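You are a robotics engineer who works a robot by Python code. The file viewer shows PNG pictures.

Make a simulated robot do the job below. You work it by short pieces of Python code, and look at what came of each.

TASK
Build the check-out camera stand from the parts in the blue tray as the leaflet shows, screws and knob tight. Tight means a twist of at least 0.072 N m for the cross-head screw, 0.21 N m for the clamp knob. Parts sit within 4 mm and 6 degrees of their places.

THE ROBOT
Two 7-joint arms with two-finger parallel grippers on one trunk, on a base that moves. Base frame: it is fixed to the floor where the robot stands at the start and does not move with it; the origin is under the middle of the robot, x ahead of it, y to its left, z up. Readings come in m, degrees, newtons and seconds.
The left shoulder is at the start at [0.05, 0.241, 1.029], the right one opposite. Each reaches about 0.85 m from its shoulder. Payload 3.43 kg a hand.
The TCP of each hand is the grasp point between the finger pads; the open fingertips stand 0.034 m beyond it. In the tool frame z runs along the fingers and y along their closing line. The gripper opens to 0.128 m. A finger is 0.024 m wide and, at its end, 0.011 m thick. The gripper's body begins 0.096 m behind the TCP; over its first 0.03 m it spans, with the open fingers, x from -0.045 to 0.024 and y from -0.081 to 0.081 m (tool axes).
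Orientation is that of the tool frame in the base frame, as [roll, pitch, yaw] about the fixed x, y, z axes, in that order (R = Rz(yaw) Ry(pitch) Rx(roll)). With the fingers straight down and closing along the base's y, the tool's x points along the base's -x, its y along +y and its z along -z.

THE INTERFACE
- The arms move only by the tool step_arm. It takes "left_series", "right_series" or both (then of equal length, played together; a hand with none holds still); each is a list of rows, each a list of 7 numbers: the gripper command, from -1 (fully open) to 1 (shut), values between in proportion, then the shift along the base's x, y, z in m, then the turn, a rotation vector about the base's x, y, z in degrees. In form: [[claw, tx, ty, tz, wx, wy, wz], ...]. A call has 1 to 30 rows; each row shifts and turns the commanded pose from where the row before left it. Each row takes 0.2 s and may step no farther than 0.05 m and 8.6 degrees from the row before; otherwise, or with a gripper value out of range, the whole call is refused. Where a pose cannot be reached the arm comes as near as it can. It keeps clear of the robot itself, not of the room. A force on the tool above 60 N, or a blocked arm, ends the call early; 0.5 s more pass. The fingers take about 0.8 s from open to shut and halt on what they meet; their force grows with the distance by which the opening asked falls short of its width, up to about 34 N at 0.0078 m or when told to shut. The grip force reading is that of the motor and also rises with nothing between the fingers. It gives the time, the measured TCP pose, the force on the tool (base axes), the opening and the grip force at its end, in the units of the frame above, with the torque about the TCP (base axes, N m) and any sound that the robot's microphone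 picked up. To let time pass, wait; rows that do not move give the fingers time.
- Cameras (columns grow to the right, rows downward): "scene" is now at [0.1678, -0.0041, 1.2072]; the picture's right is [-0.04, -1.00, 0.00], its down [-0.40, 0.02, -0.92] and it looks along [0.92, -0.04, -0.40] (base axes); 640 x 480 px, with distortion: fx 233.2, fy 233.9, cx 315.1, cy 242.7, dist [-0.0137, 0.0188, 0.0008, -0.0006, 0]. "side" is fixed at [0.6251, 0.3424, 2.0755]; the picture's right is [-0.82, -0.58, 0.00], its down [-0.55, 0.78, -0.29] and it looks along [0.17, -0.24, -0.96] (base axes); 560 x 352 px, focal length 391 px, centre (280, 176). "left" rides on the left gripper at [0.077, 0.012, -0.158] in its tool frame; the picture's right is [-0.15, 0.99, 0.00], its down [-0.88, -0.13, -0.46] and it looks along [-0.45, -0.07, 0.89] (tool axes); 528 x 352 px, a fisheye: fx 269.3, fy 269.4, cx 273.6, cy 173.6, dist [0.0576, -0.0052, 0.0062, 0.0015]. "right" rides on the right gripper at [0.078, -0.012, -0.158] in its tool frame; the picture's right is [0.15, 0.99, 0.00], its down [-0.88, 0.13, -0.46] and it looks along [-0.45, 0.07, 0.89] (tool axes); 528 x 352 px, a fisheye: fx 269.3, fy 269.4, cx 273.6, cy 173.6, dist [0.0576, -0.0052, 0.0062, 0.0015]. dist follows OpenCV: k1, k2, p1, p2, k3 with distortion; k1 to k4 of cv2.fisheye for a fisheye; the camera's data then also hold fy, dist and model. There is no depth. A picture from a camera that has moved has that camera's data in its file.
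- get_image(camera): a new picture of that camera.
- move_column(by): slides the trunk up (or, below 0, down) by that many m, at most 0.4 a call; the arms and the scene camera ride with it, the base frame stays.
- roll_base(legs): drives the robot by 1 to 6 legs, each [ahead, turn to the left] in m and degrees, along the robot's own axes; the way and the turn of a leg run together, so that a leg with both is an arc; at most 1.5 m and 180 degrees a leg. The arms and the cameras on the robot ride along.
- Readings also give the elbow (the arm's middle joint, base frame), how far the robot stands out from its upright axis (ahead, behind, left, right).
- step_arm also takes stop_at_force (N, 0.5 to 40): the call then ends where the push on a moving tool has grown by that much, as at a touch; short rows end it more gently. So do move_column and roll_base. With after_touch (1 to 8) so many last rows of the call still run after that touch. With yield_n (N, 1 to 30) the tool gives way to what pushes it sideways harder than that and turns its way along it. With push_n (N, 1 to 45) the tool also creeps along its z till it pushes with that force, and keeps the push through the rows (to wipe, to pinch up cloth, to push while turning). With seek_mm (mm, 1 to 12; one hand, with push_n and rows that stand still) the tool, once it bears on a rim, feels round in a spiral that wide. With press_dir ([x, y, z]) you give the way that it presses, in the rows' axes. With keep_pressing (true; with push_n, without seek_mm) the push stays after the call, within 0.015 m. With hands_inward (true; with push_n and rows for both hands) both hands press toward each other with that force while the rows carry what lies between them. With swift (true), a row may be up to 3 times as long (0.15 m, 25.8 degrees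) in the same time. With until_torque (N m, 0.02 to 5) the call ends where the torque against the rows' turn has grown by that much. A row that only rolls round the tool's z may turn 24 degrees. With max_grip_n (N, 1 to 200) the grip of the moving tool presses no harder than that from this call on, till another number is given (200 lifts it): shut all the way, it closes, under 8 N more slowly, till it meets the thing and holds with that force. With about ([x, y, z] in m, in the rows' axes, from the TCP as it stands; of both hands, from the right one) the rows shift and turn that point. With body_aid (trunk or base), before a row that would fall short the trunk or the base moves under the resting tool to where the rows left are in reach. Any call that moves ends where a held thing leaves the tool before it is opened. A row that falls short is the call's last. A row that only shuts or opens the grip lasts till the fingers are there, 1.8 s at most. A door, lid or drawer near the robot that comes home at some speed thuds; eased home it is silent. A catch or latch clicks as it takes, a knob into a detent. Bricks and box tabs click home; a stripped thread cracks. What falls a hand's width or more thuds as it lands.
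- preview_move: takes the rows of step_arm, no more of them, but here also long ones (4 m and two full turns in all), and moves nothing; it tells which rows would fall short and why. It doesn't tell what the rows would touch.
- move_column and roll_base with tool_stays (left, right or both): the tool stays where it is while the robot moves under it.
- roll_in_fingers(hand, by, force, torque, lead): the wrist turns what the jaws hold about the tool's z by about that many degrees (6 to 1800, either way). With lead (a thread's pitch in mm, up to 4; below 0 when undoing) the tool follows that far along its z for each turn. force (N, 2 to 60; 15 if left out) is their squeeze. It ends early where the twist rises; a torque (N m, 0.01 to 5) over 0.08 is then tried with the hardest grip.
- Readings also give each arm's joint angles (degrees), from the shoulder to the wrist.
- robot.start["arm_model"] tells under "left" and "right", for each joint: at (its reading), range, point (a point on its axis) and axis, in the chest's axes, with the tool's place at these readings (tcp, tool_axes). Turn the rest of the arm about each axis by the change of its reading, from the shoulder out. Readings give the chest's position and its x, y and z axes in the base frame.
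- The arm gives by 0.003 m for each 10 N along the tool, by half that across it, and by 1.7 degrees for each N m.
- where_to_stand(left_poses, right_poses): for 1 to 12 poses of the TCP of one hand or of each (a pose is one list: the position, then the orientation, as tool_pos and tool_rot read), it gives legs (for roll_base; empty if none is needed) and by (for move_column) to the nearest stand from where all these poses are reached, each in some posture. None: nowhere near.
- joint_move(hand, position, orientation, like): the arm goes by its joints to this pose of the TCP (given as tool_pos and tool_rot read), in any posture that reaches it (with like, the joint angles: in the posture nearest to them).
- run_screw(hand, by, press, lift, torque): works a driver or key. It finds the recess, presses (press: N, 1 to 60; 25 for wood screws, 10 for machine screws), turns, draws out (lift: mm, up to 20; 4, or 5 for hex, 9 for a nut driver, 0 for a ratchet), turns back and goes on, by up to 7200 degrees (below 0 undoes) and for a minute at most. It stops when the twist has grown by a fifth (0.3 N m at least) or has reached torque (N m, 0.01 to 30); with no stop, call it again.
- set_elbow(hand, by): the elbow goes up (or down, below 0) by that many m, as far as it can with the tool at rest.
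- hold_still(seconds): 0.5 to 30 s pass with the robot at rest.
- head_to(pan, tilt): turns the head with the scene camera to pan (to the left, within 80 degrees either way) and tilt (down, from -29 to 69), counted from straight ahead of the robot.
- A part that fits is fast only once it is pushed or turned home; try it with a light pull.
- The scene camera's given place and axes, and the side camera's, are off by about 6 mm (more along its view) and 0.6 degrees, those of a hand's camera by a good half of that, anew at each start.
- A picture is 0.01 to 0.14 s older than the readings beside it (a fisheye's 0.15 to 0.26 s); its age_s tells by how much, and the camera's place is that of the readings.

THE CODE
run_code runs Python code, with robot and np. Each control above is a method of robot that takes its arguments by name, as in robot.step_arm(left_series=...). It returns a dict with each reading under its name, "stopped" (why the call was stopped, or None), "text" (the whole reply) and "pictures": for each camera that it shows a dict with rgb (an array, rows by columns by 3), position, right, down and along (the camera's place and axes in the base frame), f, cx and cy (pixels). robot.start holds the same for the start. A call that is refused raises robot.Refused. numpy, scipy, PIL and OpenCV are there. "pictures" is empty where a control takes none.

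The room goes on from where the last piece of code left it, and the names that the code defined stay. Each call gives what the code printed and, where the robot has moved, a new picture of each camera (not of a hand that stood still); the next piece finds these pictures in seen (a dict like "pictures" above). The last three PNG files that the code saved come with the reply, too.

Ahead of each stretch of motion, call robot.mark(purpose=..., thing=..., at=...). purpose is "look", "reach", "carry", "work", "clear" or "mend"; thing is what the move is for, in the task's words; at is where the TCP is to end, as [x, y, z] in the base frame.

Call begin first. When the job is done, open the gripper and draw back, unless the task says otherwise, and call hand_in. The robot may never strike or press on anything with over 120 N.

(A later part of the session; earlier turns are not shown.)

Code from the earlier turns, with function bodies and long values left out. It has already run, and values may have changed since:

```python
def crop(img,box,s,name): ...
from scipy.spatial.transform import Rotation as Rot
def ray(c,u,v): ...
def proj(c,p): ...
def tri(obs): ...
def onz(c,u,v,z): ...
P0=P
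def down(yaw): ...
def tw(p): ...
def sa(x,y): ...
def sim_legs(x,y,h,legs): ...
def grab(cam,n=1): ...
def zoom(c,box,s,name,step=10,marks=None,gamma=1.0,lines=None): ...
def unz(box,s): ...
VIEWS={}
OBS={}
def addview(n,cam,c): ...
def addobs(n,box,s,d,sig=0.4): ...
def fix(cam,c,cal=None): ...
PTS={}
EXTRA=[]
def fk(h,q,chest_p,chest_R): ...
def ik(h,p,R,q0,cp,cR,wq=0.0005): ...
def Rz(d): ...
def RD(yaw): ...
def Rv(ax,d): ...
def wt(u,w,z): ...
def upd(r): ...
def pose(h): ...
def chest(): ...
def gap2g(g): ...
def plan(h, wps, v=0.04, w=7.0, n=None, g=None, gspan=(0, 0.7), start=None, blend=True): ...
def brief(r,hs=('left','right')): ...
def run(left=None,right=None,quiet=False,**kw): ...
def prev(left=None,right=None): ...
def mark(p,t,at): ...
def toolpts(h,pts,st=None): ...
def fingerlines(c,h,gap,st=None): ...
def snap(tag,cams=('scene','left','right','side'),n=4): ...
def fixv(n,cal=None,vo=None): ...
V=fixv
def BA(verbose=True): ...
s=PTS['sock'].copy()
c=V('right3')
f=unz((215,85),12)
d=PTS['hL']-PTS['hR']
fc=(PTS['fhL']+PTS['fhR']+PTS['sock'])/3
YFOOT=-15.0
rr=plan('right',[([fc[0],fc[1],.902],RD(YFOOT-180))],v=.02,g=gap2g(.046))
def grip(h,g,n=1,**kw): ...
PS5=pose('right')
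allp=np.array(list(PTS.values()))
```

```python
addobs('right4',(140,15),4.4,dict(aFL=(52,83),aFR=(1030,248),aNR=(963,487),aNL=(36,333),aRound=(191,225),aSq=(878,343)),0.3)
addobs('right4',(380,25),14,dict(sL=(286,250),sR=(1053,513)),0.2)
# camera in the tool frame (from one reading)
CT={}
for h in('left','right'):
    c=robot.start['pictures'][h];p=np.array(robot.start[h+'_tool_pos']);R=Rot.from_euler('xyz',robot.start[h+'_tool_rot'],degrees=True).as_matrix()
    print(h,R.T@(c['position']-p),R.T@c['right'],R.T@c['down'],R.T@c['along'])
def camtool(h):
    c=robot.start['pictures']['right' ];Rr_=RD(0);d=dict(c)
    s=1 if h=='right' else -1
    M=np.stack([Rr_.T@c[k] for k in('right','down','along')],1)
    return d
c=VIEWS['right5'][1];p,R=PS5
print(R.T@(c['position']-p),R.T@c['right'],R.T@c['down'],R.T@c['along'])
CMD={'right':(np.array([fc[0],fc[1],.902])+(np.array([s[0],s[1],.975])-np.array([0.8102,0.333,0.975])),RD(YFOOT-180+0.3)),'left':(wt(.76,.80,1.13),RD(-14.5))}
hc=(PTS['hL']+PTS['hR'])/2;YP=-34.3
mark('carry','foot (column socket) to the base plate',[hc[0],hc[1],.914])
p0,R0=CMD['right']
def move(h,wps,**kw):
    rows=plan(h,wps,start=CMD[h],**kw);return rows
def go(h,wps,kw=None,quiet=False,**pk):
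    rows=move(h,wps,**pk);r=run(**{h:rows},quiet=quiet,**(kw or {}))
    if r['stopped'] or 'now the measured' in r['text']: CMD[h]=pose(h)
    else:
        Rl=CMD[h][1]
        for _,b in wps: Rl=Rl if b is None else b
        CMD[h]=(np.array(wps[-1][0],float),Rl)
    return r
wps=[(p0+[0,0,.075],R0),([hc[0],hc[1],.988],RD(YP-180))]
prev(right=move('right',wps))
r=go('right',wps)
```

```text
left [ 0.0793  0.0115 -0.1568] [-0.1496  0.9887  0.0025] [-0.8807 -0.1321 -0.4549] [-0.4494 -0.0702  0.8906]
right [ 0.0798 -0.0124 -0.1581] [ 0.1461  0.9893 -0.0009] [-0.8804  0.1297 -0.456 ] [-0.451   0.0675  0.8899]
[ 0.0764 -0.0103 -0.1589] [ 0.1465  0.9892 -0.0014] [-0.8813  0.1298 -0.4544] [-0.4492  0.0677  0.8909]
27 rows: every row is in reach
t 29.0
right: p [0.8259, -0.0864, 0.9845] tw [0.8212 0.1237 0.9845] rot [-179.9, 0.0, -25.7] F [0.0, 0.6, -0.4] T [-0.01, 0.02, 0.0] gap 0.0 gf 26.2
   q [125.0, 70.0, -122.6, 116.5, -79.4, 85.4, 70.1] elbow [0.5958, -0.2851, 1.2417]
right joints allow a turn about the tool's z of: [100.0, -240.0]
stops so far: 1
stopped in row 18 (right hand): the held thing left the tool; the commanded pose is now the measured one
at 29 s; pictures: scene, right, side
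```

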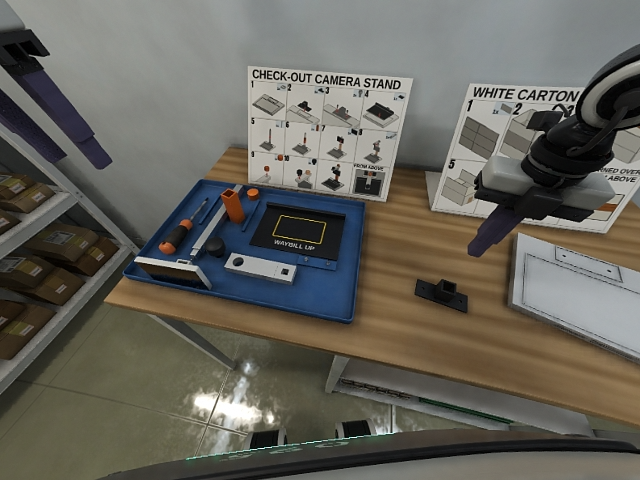

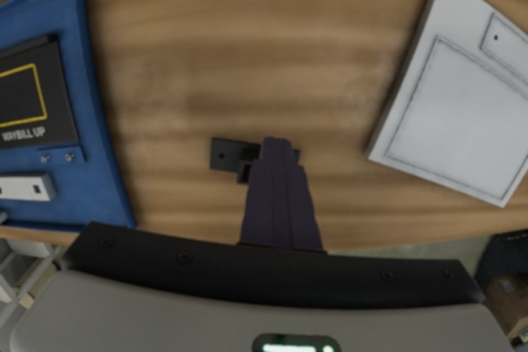

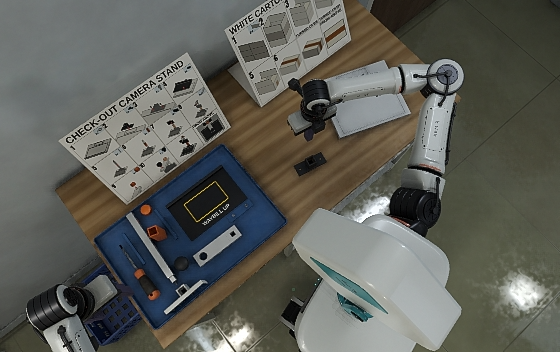

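```python
print(r['text'])
snap('6',('right','scene','side'))
zoom(V('right6'),(195,120,325,200),10,'a.png',gamma=.5,step=5)
zoom(V('scene6'),(405,265,480,320),16,'b.png',gamma=.5,step=5)
zoom(V('side6'),(285,145,335,185),20,'c.png',gamma=.5,step=5)
```

```text
t: 29.0
left_tool_pos: [0.9379, 0.5845, 1.1281]
left_tool_rot: [-179.7, 0.1, 165.6]
left_wrist_force: [0.1, 0.7, 0.2]
left_wrist_torque: [-0.04, -0.02, 0.04]
left_finger_gap: 0.0701
left_grasp_force: 0.0
left_joint angles: [124.1, 44.6, -111.3, 73.5, 111.9, -100.1, 10.4]
left_elbow: [0.6622, 0.6888, 1.3022]
right_tool_pos: [0.8259, -0.0864, 0.9845]
right_tool_rot: [-179.9, 0.0, -25.7]
right_wrist_force: [0.0, 0.6, -0.4]
right_wrist_torque: [-0.01, 0.02, 0.0]
right_finger_gap: 0.0
right_grasp_force: 26.2
right_joint angles: [125.0, 70.0, -122.6, 116.5, -79.4, 85.4, 70.1]
right_elbow: [0.5958, -0.2851, 1.2417]
right joints allow a turn about the tool's z of: [100.0, -240.0]
trunk travel left (down, up): [-0.349, 0.052]
robot x, y, heading: [0.4274, 0.2358, 1.6]
stands out: [0.568, 0.28, 0.515, 0.594]
chest position: [0.4276, 0.2401, 1.1785]
chest axes: [[0.9996, 0.0279, -0.0006], [-0.0279, 0.9996, -0.0014], [0.0006, 0.0014, 1.0]]
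head pan, tilt: [-4.9, 52.0]
stops so far: 1
stopped in row 18 (right hand): the held thing left the tool; the commanded pose is now the measured one
at 29 s; pictures: a.png, b.png, c.png
```

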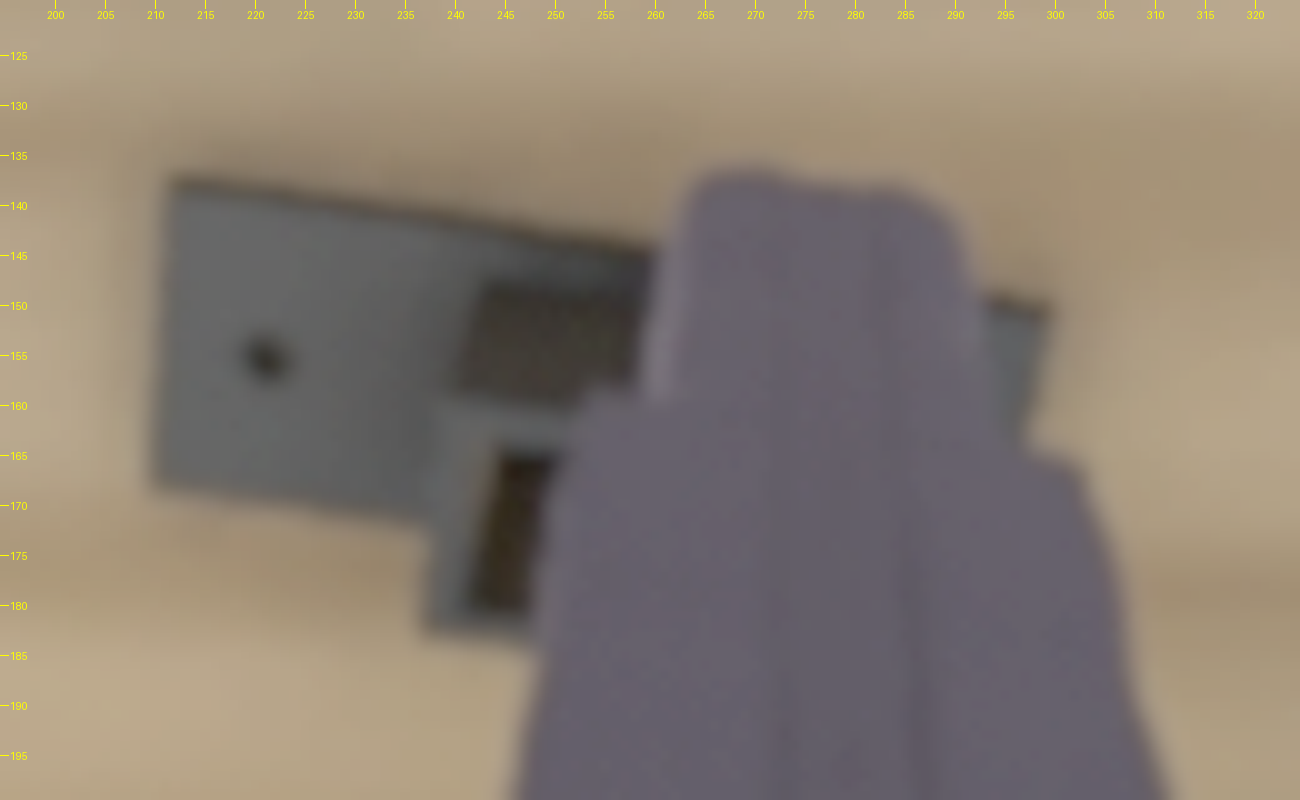

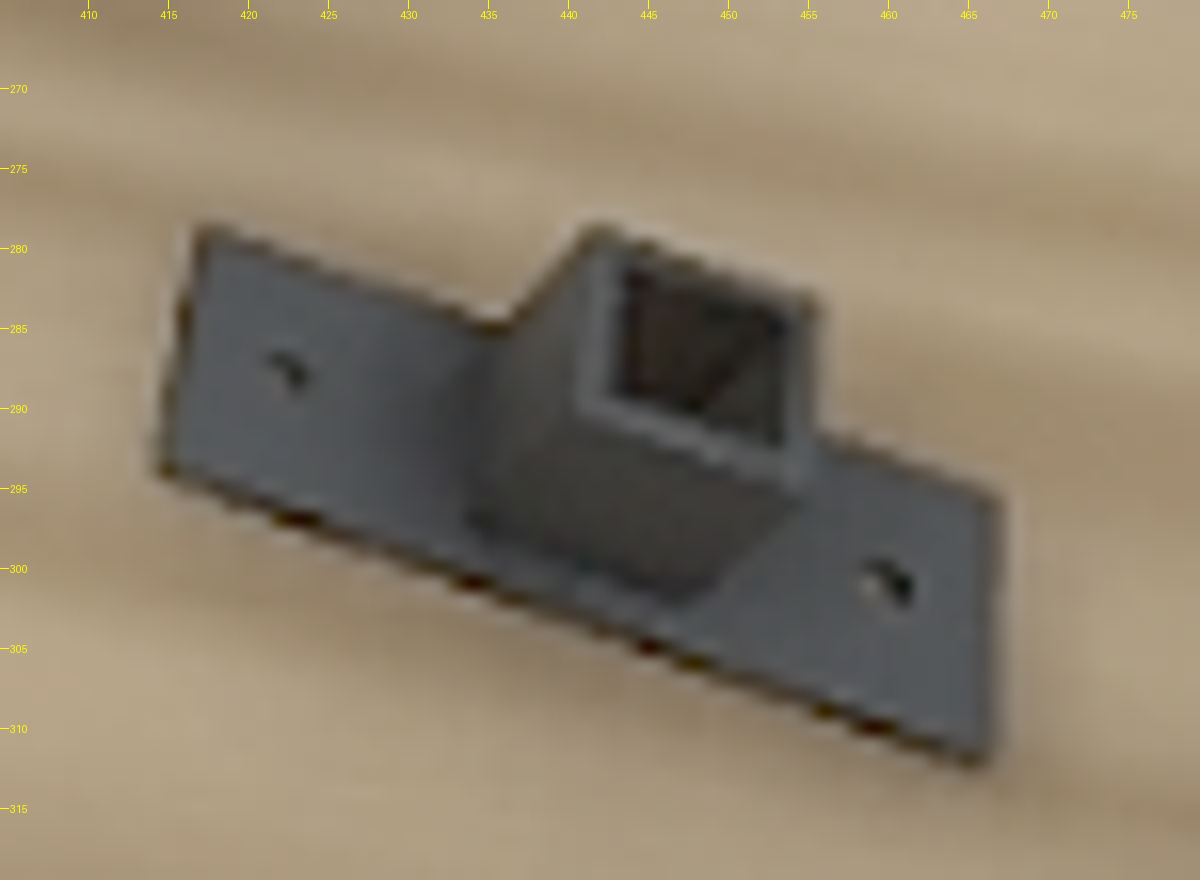

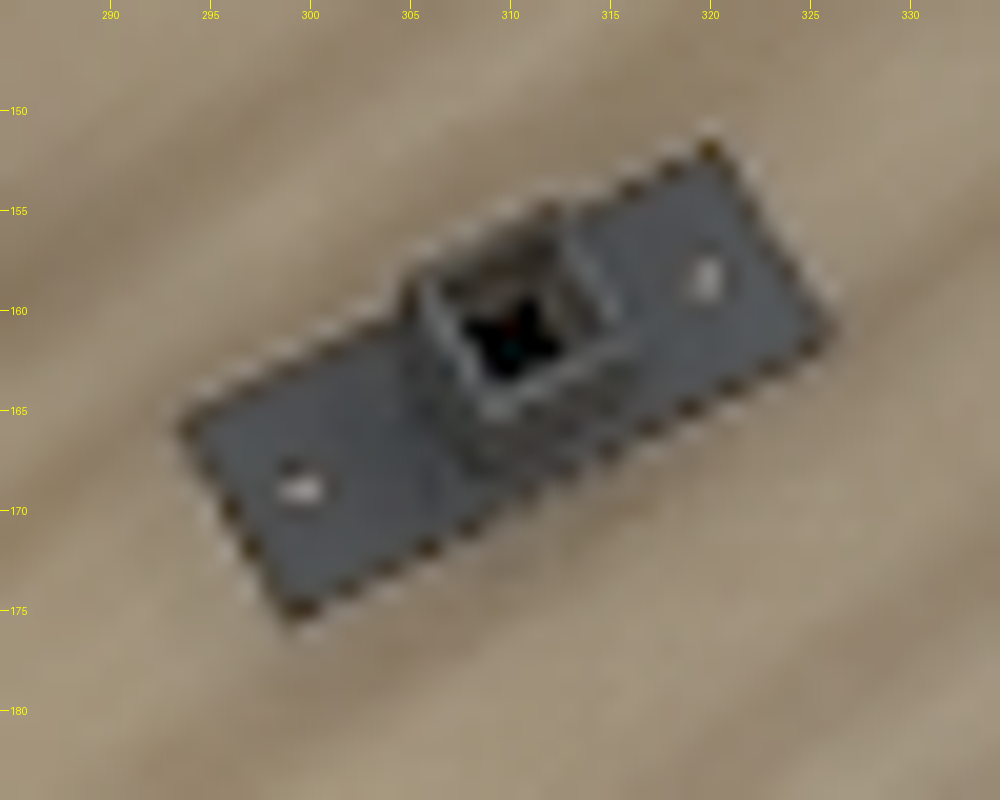

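```python
def orth(M): a,_,b=np.linalg.svd(M);return a@b
MT={'right':orth(np.array([[.1463,.9892,-.0008],[-.8808,.1298,-.4553],[-.4502,.0676,.8903]]).T)}
MT['left']=orth(np.array([[-.1463,.9892,.0008],[-.8808,-.1298,-.4553],[-.4502,-.0676,.8903]]).T)
PT={'right':np.array([.078,-.012,-.158]),'left':np.array([.0777,.012,-.158])}
def camat(h,st=None,rgb=None,cal=None):
    p,R=st or (np.zeros(3),np.eye(3));d=dict(P0[h]);d['position']=p+R@PT[h];d['right'],d['down'],d['along']=(R@MT[h]).T
    if rgb is not None: d['rgb']=rgb
    return fix(h,d,cal)
print(proj(camat('right'),[[.012,0,.034],[.012,0,-.008]]))
def ex_tip(cal,X):
    q=proj(camat('right',cal=cal),[[.012,0,.034],[.012,0,-.008]])
    return [(q[0,0]-276.7)/.4,(q[0,1]-137.3)/1.2,(q[1,0]-277.6)/.5]
EXTRA[:]=[ex_tip]
addobs('right6',(195,120),10,dict(gFL=(170,181),gNL=(149,488),gFR=(1054,306),ghL=(265,359)),.3)
addobs('scene6',(405,265),16,dict(gFL=(203,229),gNL=(163,468),gFR=(1003,499),gNR=(990,765),ghL=(286,373),ghR=(887,583),gs=(702,359)),.4)
addobs('side6',(285,145),20,dict(gFL=(178,424),gNL=(292,618),gFR=(712,146),gNR=(838,333),ghL=(300,484),ghR=(708,277),gs=(520,310)),.4)
BA()
for k in('gFL','gNL','gFR','gNR','ghL','ghR','gs','sL','sR','hL','hR','fhL','sock'): print(k,PTS[k],tw(PTS[k]))
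for a,b in(('gFL','gFR'),('gNL','gNR'),('ghL','ghR')):
    d=PTS[a]-PTS[b];print(np.linalg.norm(d),np.degrees(np.arctan2(d[1],d[0]))-90)
ct=camat('right');f=unz((195,100),9)
for uv in[(296,352),(1148,472)]: print('foot hole in tool',onz(ct,*f(*uv),0.9012-0.8607))
```

```text
[[276.8836 135.5729]
 [277.791  158.3944]]
scene [ 3.6302 -4.4395  4.6731] [ 0.0467  0.235  -0.0861]
side [ 0.634  -1.0378  1.2711] [-0.1532 -0.0897 -0.0418]
left [-0.1222 -0.3002  2.7697] [-0.0736 -0.1614  0.1285]
right [-0.3037 -0.3902  1.9758] [-0.1048 -0.0285  0.0712]
scene1 rms 0.40 [ 0.2 -0.2 -0.1] [('aNL', array([-1.2,  0.5]))]
right1 rms 0.35 [-0.3  0.1  0.1] []
side0 rms 0.36 [-0. -0.  0.] []
scene0 rms 0.21 [-0.   0.1 -0. ] []
left1 rms 0.31 [ 0.2 -0.4  0. ] []
scene2 rms 0.25 [-0.1  0.2  0. ] []
left2 rms 0.46 [0.1 0.4 0.3] []
right3 rms 0.41 [0.4 0.  0.4] []
left3 rms 0.35 [-0.3 -0.  -0.2] []
right4 rms 0.21 [-0.7  0.1 -0.3] []
right6 rms 0.07 [-0.  -0.1 -0.1] []
scene6 rms 0.20 [-0.  -0.1  0.1] []
side6 rms 0.19 [ 0.  0. -0.] []
gFL [ 0.8238 -0.0122  0.8544] [0.8005 0.195  0.8544]
gNL [0.7888 0.0053 0.8552] [0.7622 0.2031 0.8552]
gFR [ 0.7786 -0.1043  0.8545] [0.7799 0.0945 0.8545]
gNR [ 0.7445 -0.0894  0.8503] [0.7431 0.1003 0.8503]
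ghL [ 0.8006 -0.0151  0.8564] [0.7787 0.1863 0.8564]
ghR [ 0.7668 -0.0831  0.8564] [0.7631 0.1121 0.8564]
gs [ 0.784  -0.0501  0.8891] [0.7714 0.1483 0.8891]
sL [0.8824 0.2335 0.868 ] [0.7956 0.4475 0.868 ]
sR [0.8694 0.1854 0.8681] [0.795  0.3977 0.8681]
hL [ 0.8588 -0.3623  0.8688] [ 0.9223 -0.1351  0.8688]
hR [ 0.8158 -0.425   0.8683] [ 0.8964 -0.2067  0.8683]
fhL [0.8195 0.368  0.8598] [0.7009 0.5619 0.8598]
sock [0.8093 0.331  0.8939] [0.7003 0.5236 0.8939]
0.10258266672275734 -26.15111011076455
0.10467626776053586 -25.066806328069077
0.0759066796652634 -26.447780943740327
foot hole in tool [ 0.0026 -0.0374  0.0405]
foot hole in tool [0.0023 0.038  0.0405]
at 29 s; pictures: none, as the robot has not moved
```

```python
gc=np.array([0.7836,-0.0494,0.8925])
mark('mend','foot (column socket) that slipped onto the table',gc)
r=go('right',[(gc+[0,0,.045],RD(-26.2-180)),(gc,None)],v=.016,g=gap2g(.052),gspan=(0,.3))
snap('7',('right',))
zoom(V('right7'),(195,100,360,200),8,'a.png',gamma=.5,step=5)
```

```text
t 31.6
right: p [0.7828, -0.0513, 0.8932] tw [0.7706 0.1468 0.8932] rot [-179.8, 0.0, -26.4] F [0.0, -1.1, 0.1] T [0.02, 0.03, -0.02] gap 0.0519 gf 0.1
   q [110.8, 69.8, -124.0, 127.1, -93.0, 74.1, 83.6] elbow [0.6094, -0.2833, 1.2091]
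right joints allow a turn about the tool's z of: [80.0, -250.0]
stops so far: 1
at 32 s; pictures: scene, right, side, a.png
```

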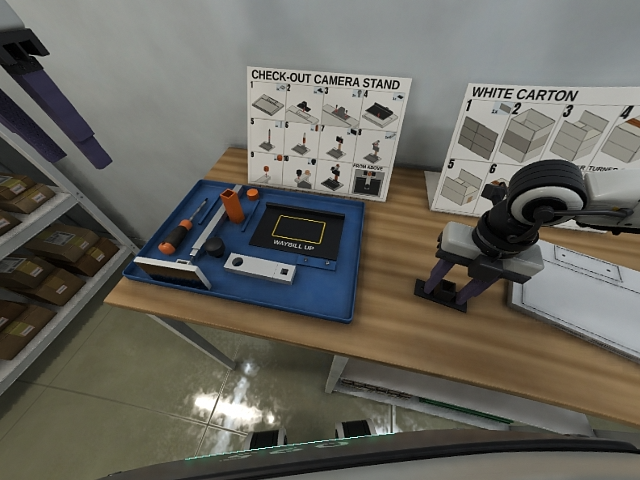

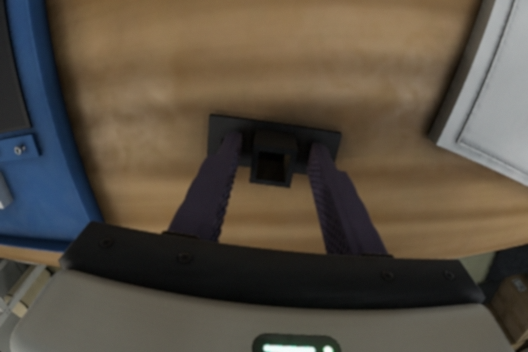

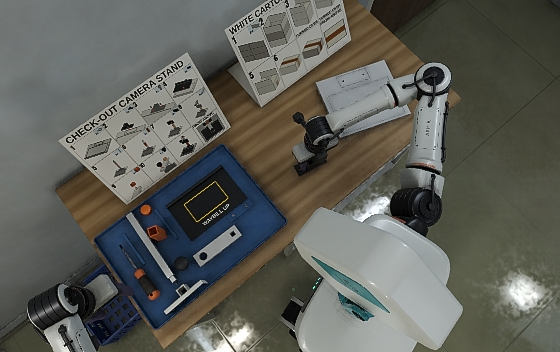

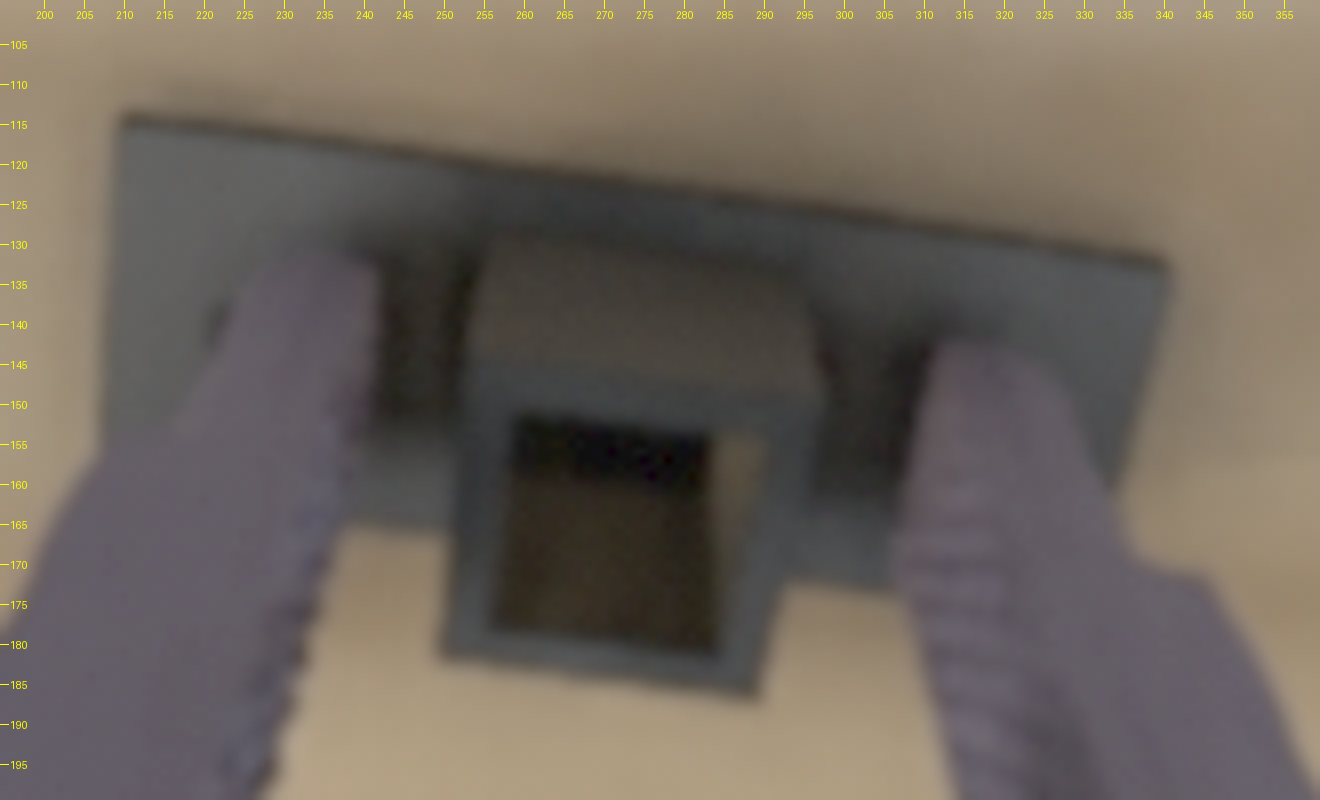

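```python
r=grip('right',1.0,quiet=True);print(r['right_finger_gap'],r['right_grasp_force'],r['right_tool_pos'])
snap('8',('right',));PS8=pose('right')
def blob(c,u,v,rad=6,dark=True,it=3):
    g=c['rgb'].astype(float).mean(2)
    for _ in range(it):
        y,x=np.mgrid[int(v-rad-3):int(v+rad+4),int(u-rad-3):int(u+rad+4)];d=np.hypot(x-u,y-v);p=g[y,x]
        ring=(d>rad)&(d<=rad+1.5);A=np.stack([np.ones(ring.sum()),x[ring]-u,y[ring]-v],1);k=np.linalg.lstsq(A,p[ring],rcond=None)[0]
        w_=(k[0]+k[1]*(x-u)+k[2]*(y-v)-p)*(1 if dark else -1);w_=w_*(d<=rad);w_=np.clip(w_-.25*w_.max(),0,None)
        u,v=(w_*x).sum()/w_.sum(),(w_*y).sum()/w_.sum()
    return np.array([u,v])
p0,R0=CMD['right']
mark('mend','foot (column socket)',p0+[0,0,.05])
r=go('right',[(p0+[0,0,.05],R0)],v=.02)
snap('9',('right',))
for n in('right8','right9'): print(blob(V(n),226,140,5),blob(V(n),323,153,5))
zoom(V('right8'),(195,100,360,200),8,'a.png',gamma=.5,step=5)
zoom(V('right9'),(195,100,360,200),8,'b.png',gamma=.5,step=5)
```

```text
0.0279 33.9 [0.7828, -0.0513, 0.8932]
t 34.0
right: p [0.7853, -0.0509, 0.9432] tw [0.7729 0.1478 0.9432] rot [-179.8, 0.0, -26.4] F [-0.3, 0.0, 0.0] T [0.02, 0.04, 0.01] gap 0.0279 gf 33.7
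   q [116.1, 71.1, -118.9, 127.9, -86.0, 81.6, 82.3] elbow [0.6001, -0.2858, 1.2194]
right joints allow a turn about the tool's z of: [90.0, -250.0]
stops so far: 1
[226.4252 142.948 ] [322.955  156.6609]
[225.1931 144.8585] [323.3155 158.0166]
at 34 s; pictures: scene, right, side, a.png, b.png
```

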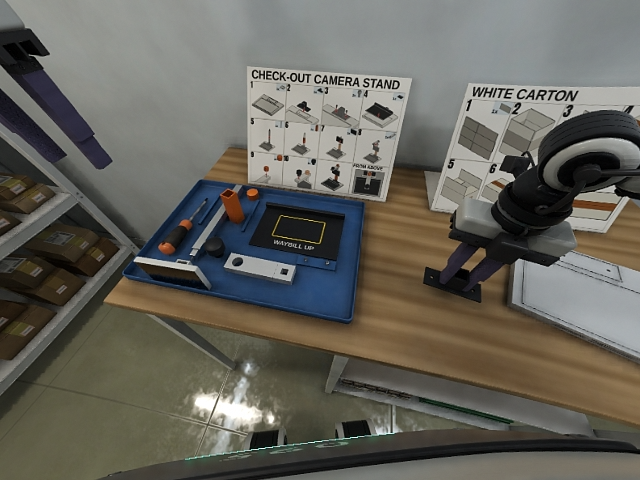

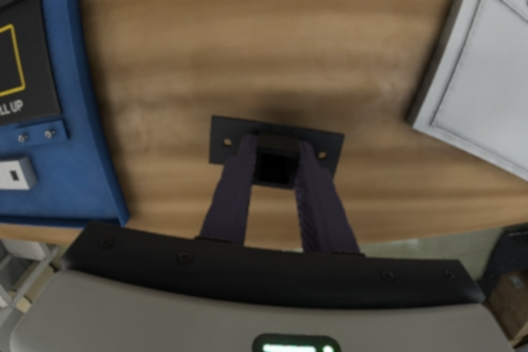

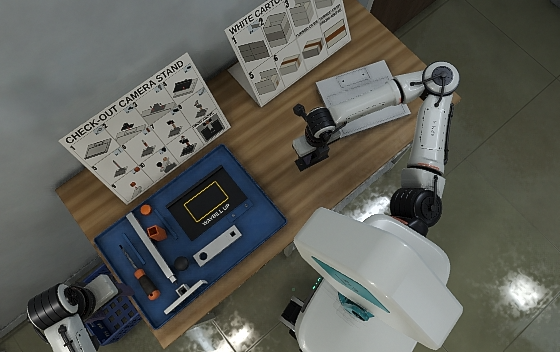

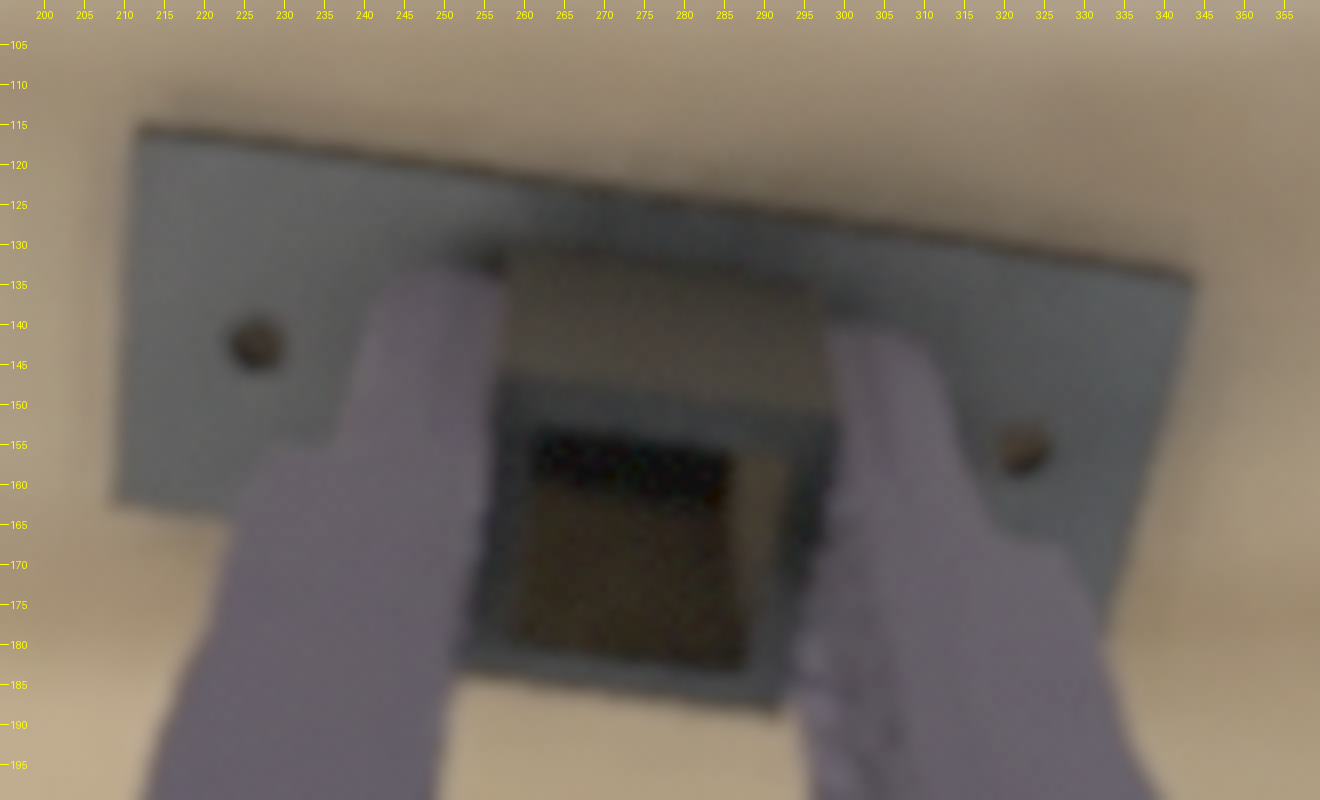

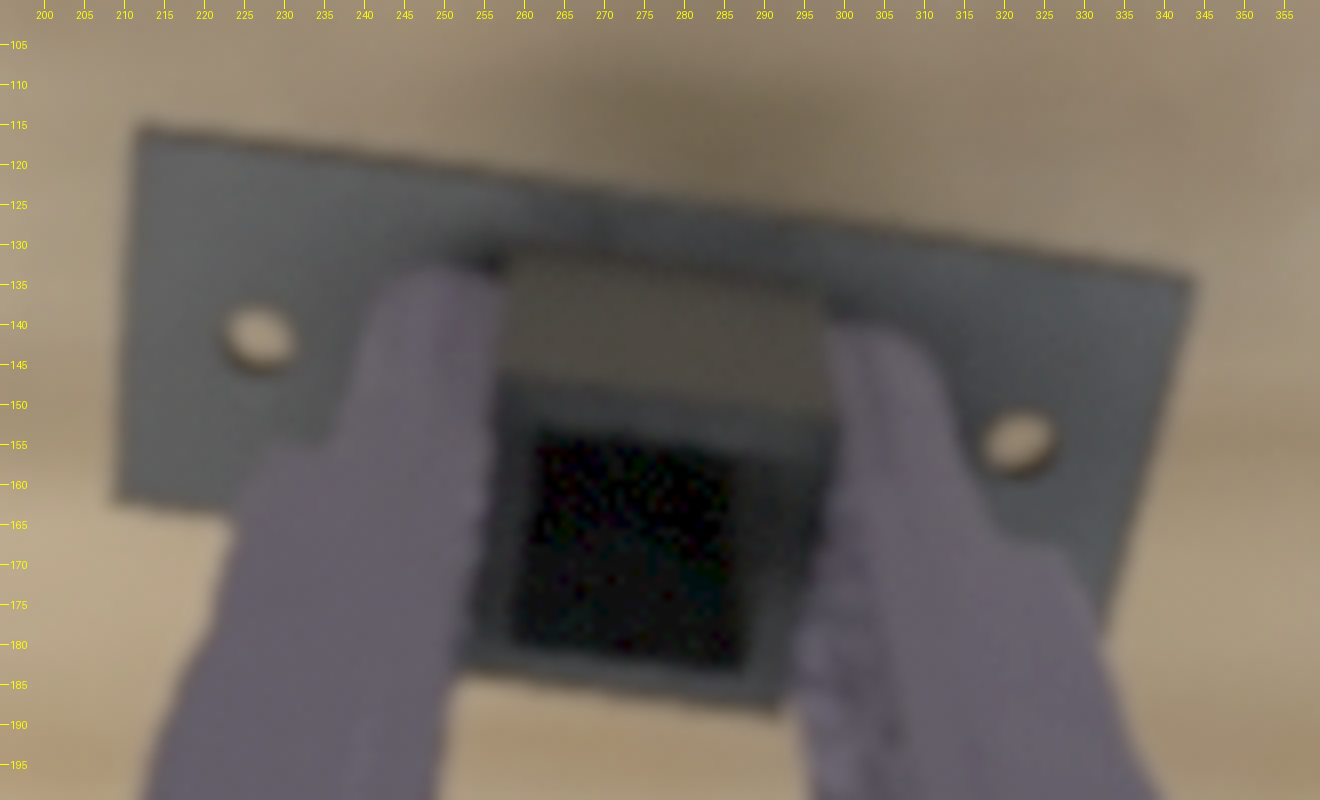

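```python
hc=(PTS['hL']+PTS['hR'])/2
mark('carry','foot (column socket) to its place on the base plate',[hc[0],hc[1],.909])
r=go('right',[([hc[0],hc[1],.98],RD(YP-180))],v=.032)
snap('10',('right','scene'))
allp=np.array([PTS[k] for k in('hL','hR','foBL','foBR','foFL','foFR','pBL','pBR','moBL')])
zoom(V('right10'),(195,70,360,200),8,'a.png',gamma=.8,step=5,marks=proj(V('right10'),allp))
```

```text
t 37.3
right: p [0.8367, -0.3972, 0.9799] tw [ 0.9096 -0.1745  0.9799] rot [-179.9, -0.1, -34.3] F [-0.2, -0.8, -0.2] T [0.01, -0.02, 0.02] gap 0.0279 gf 33.8
   q [113.5, 82.2, -111.1, 67.2, -88.0, 93.2, 20.3] elbow [0.5513, -0.3055, 1.1979]
right joints allow a turn about the tool's z of: [150.0, -190.0]
stops so far: 1
at 37 s; pictures: scene, right, side, a.png
```

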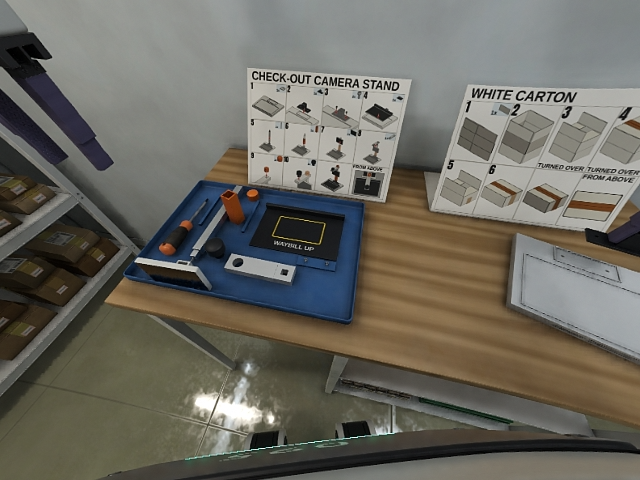

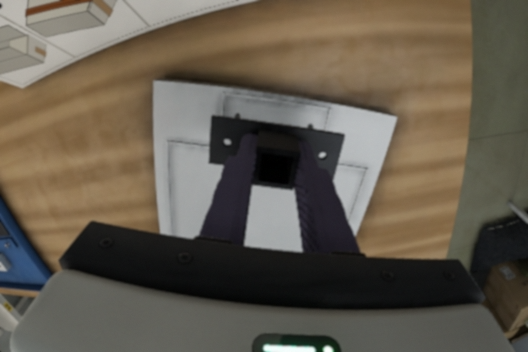

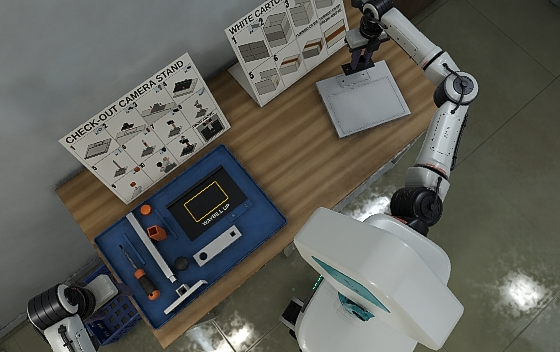

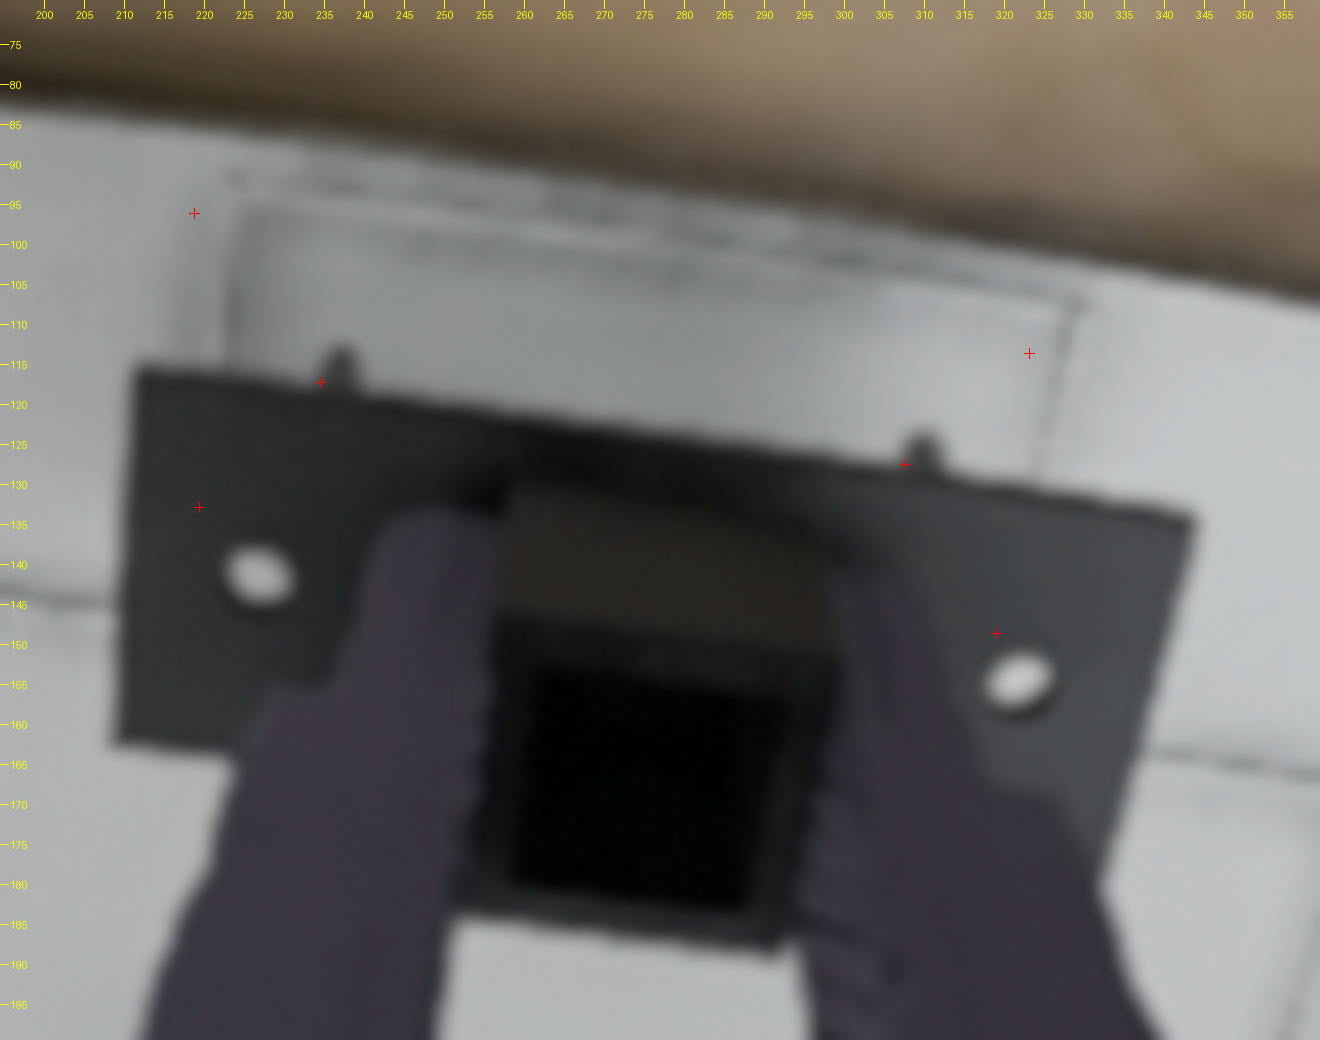

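```python
OBS[('right10','hL')]=(237.2,115.3,.3);OBS[('right10','hR')]=(309.8,126.0,.3)
zoom(V('right10'),(140,65,410,190),5.5,'a.png',gamma=1,step=10)
ct=camat('right')
def pair(ct,a,b,dist):
    from scipy.optimize import brentq
    z=brentq(lambda z:np.linalg.norm(onz(ct,*a,z)-onz(ct,*b,z))-dist,-.05,.5);return onz(ct,*a,z),onz(ct,*b,z)
A=pair(ct,(237.2,115.3),(309.8,126.0),.076);print('plate',A)
B=pair(ct,(226.5,142.3),(322.3,155.4),.076);print('foot',B)
for z in(.108,.1115): print(onz(ct,237.2,115.3,z),onz(ct,309.8,126,z))
for uv in[(211.2,115.2),(344,134),(208.5,162.5)]: print(onz(ct,*uv,B[0][2]))
print(pose('right'),CMD['right'])
```

```text
plate (array([ 0.0019, -0.0386,  0.1129]), array([0.0014, 0.0374, 0.1129]))
foot (array([ 0.0002, -0.0376,  0.0386]), array([0.0001, 0.0384, 0.0386]))
[ 0.0033 -0.0382  0.108 ] [0.0028 0.0365 0.108 ]
[ 0.0023 -0.0385  0.1115] [0.0018 0.0371 0.1115]
[ 0.0204 -0.051   0.0386]
[0.0204 0.0514 0.0386]
[-0.0191 -0.0511  0.0386]
(array([ 0.8367, -0.3972,  0.9799]), array([[ 0.8261, -0.5635,  0.0024],
       [-0.5635, -0.8261,  0.0005],
       [ 0.0017, -0.0017, -1.    ]])) (array([ 0.8373, -0.3937,  0.98  ]), array([[ 0.8261, -0.5635,  0.    ],
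       [-0.5635, -0.8261,  0.    ],
       [ 0.    ,  0.    , -1.    ]]))
at 37 s; pictures: a.png
```

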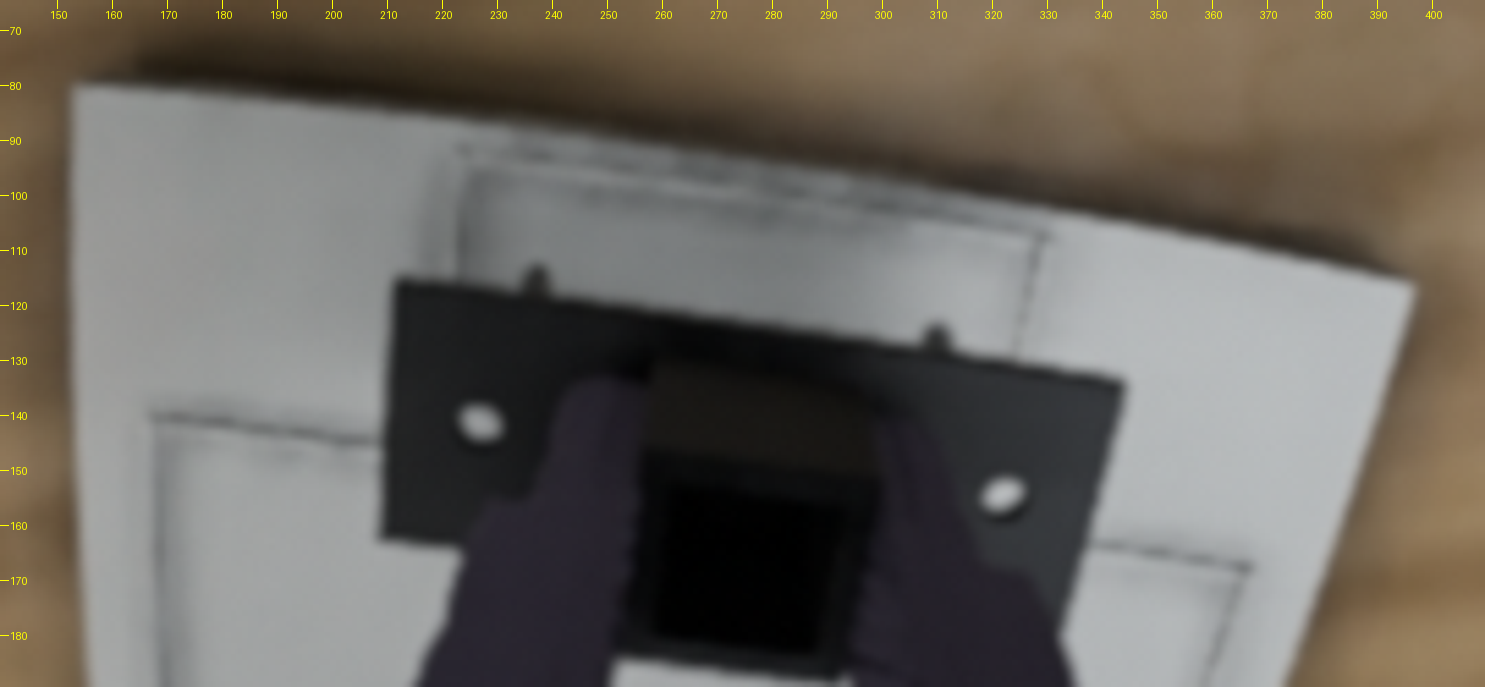

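```python
addobs('right10',(140,65),5.5,dict(pBL=(73,85),pBR=(1417,286)),.3)
p0,R0=CMD['right']
r=go('right',[(p0+R0@np.array([.0015,-.001,.063]),R0@Rz(.3))],v=.02)
snap('11',('right','scene'))
zoom(V('right11'),(190,90,365,200),8,'a.png',gamma=.8,step=5)
zoom(V('scene11'),(530,215,640,305),12,'b.png',gamma=.7,step=5)
```

```text
t 38.8
right: p [0.8408, -0.3951, 0.9157] tw [ 0.9131 -0.1714  0.9157] rot [-179.7, -0.1, -34.6] F [0.7, 0.5, -0.4] T [-0.03, 0.03, -0.01] gap 0.0279 gf 34.2
   q [104.6, 81.5, -113.6, 66.6, -84.0, 82.4, 20.4] elbow [0.5549, -0.3042, 1.1894]
right joints allow a turn about the tool's z of: [150.0, -190.0]
stops so far: 1
at 39 s; pictures: scene, right, side, a.png, b.png
```

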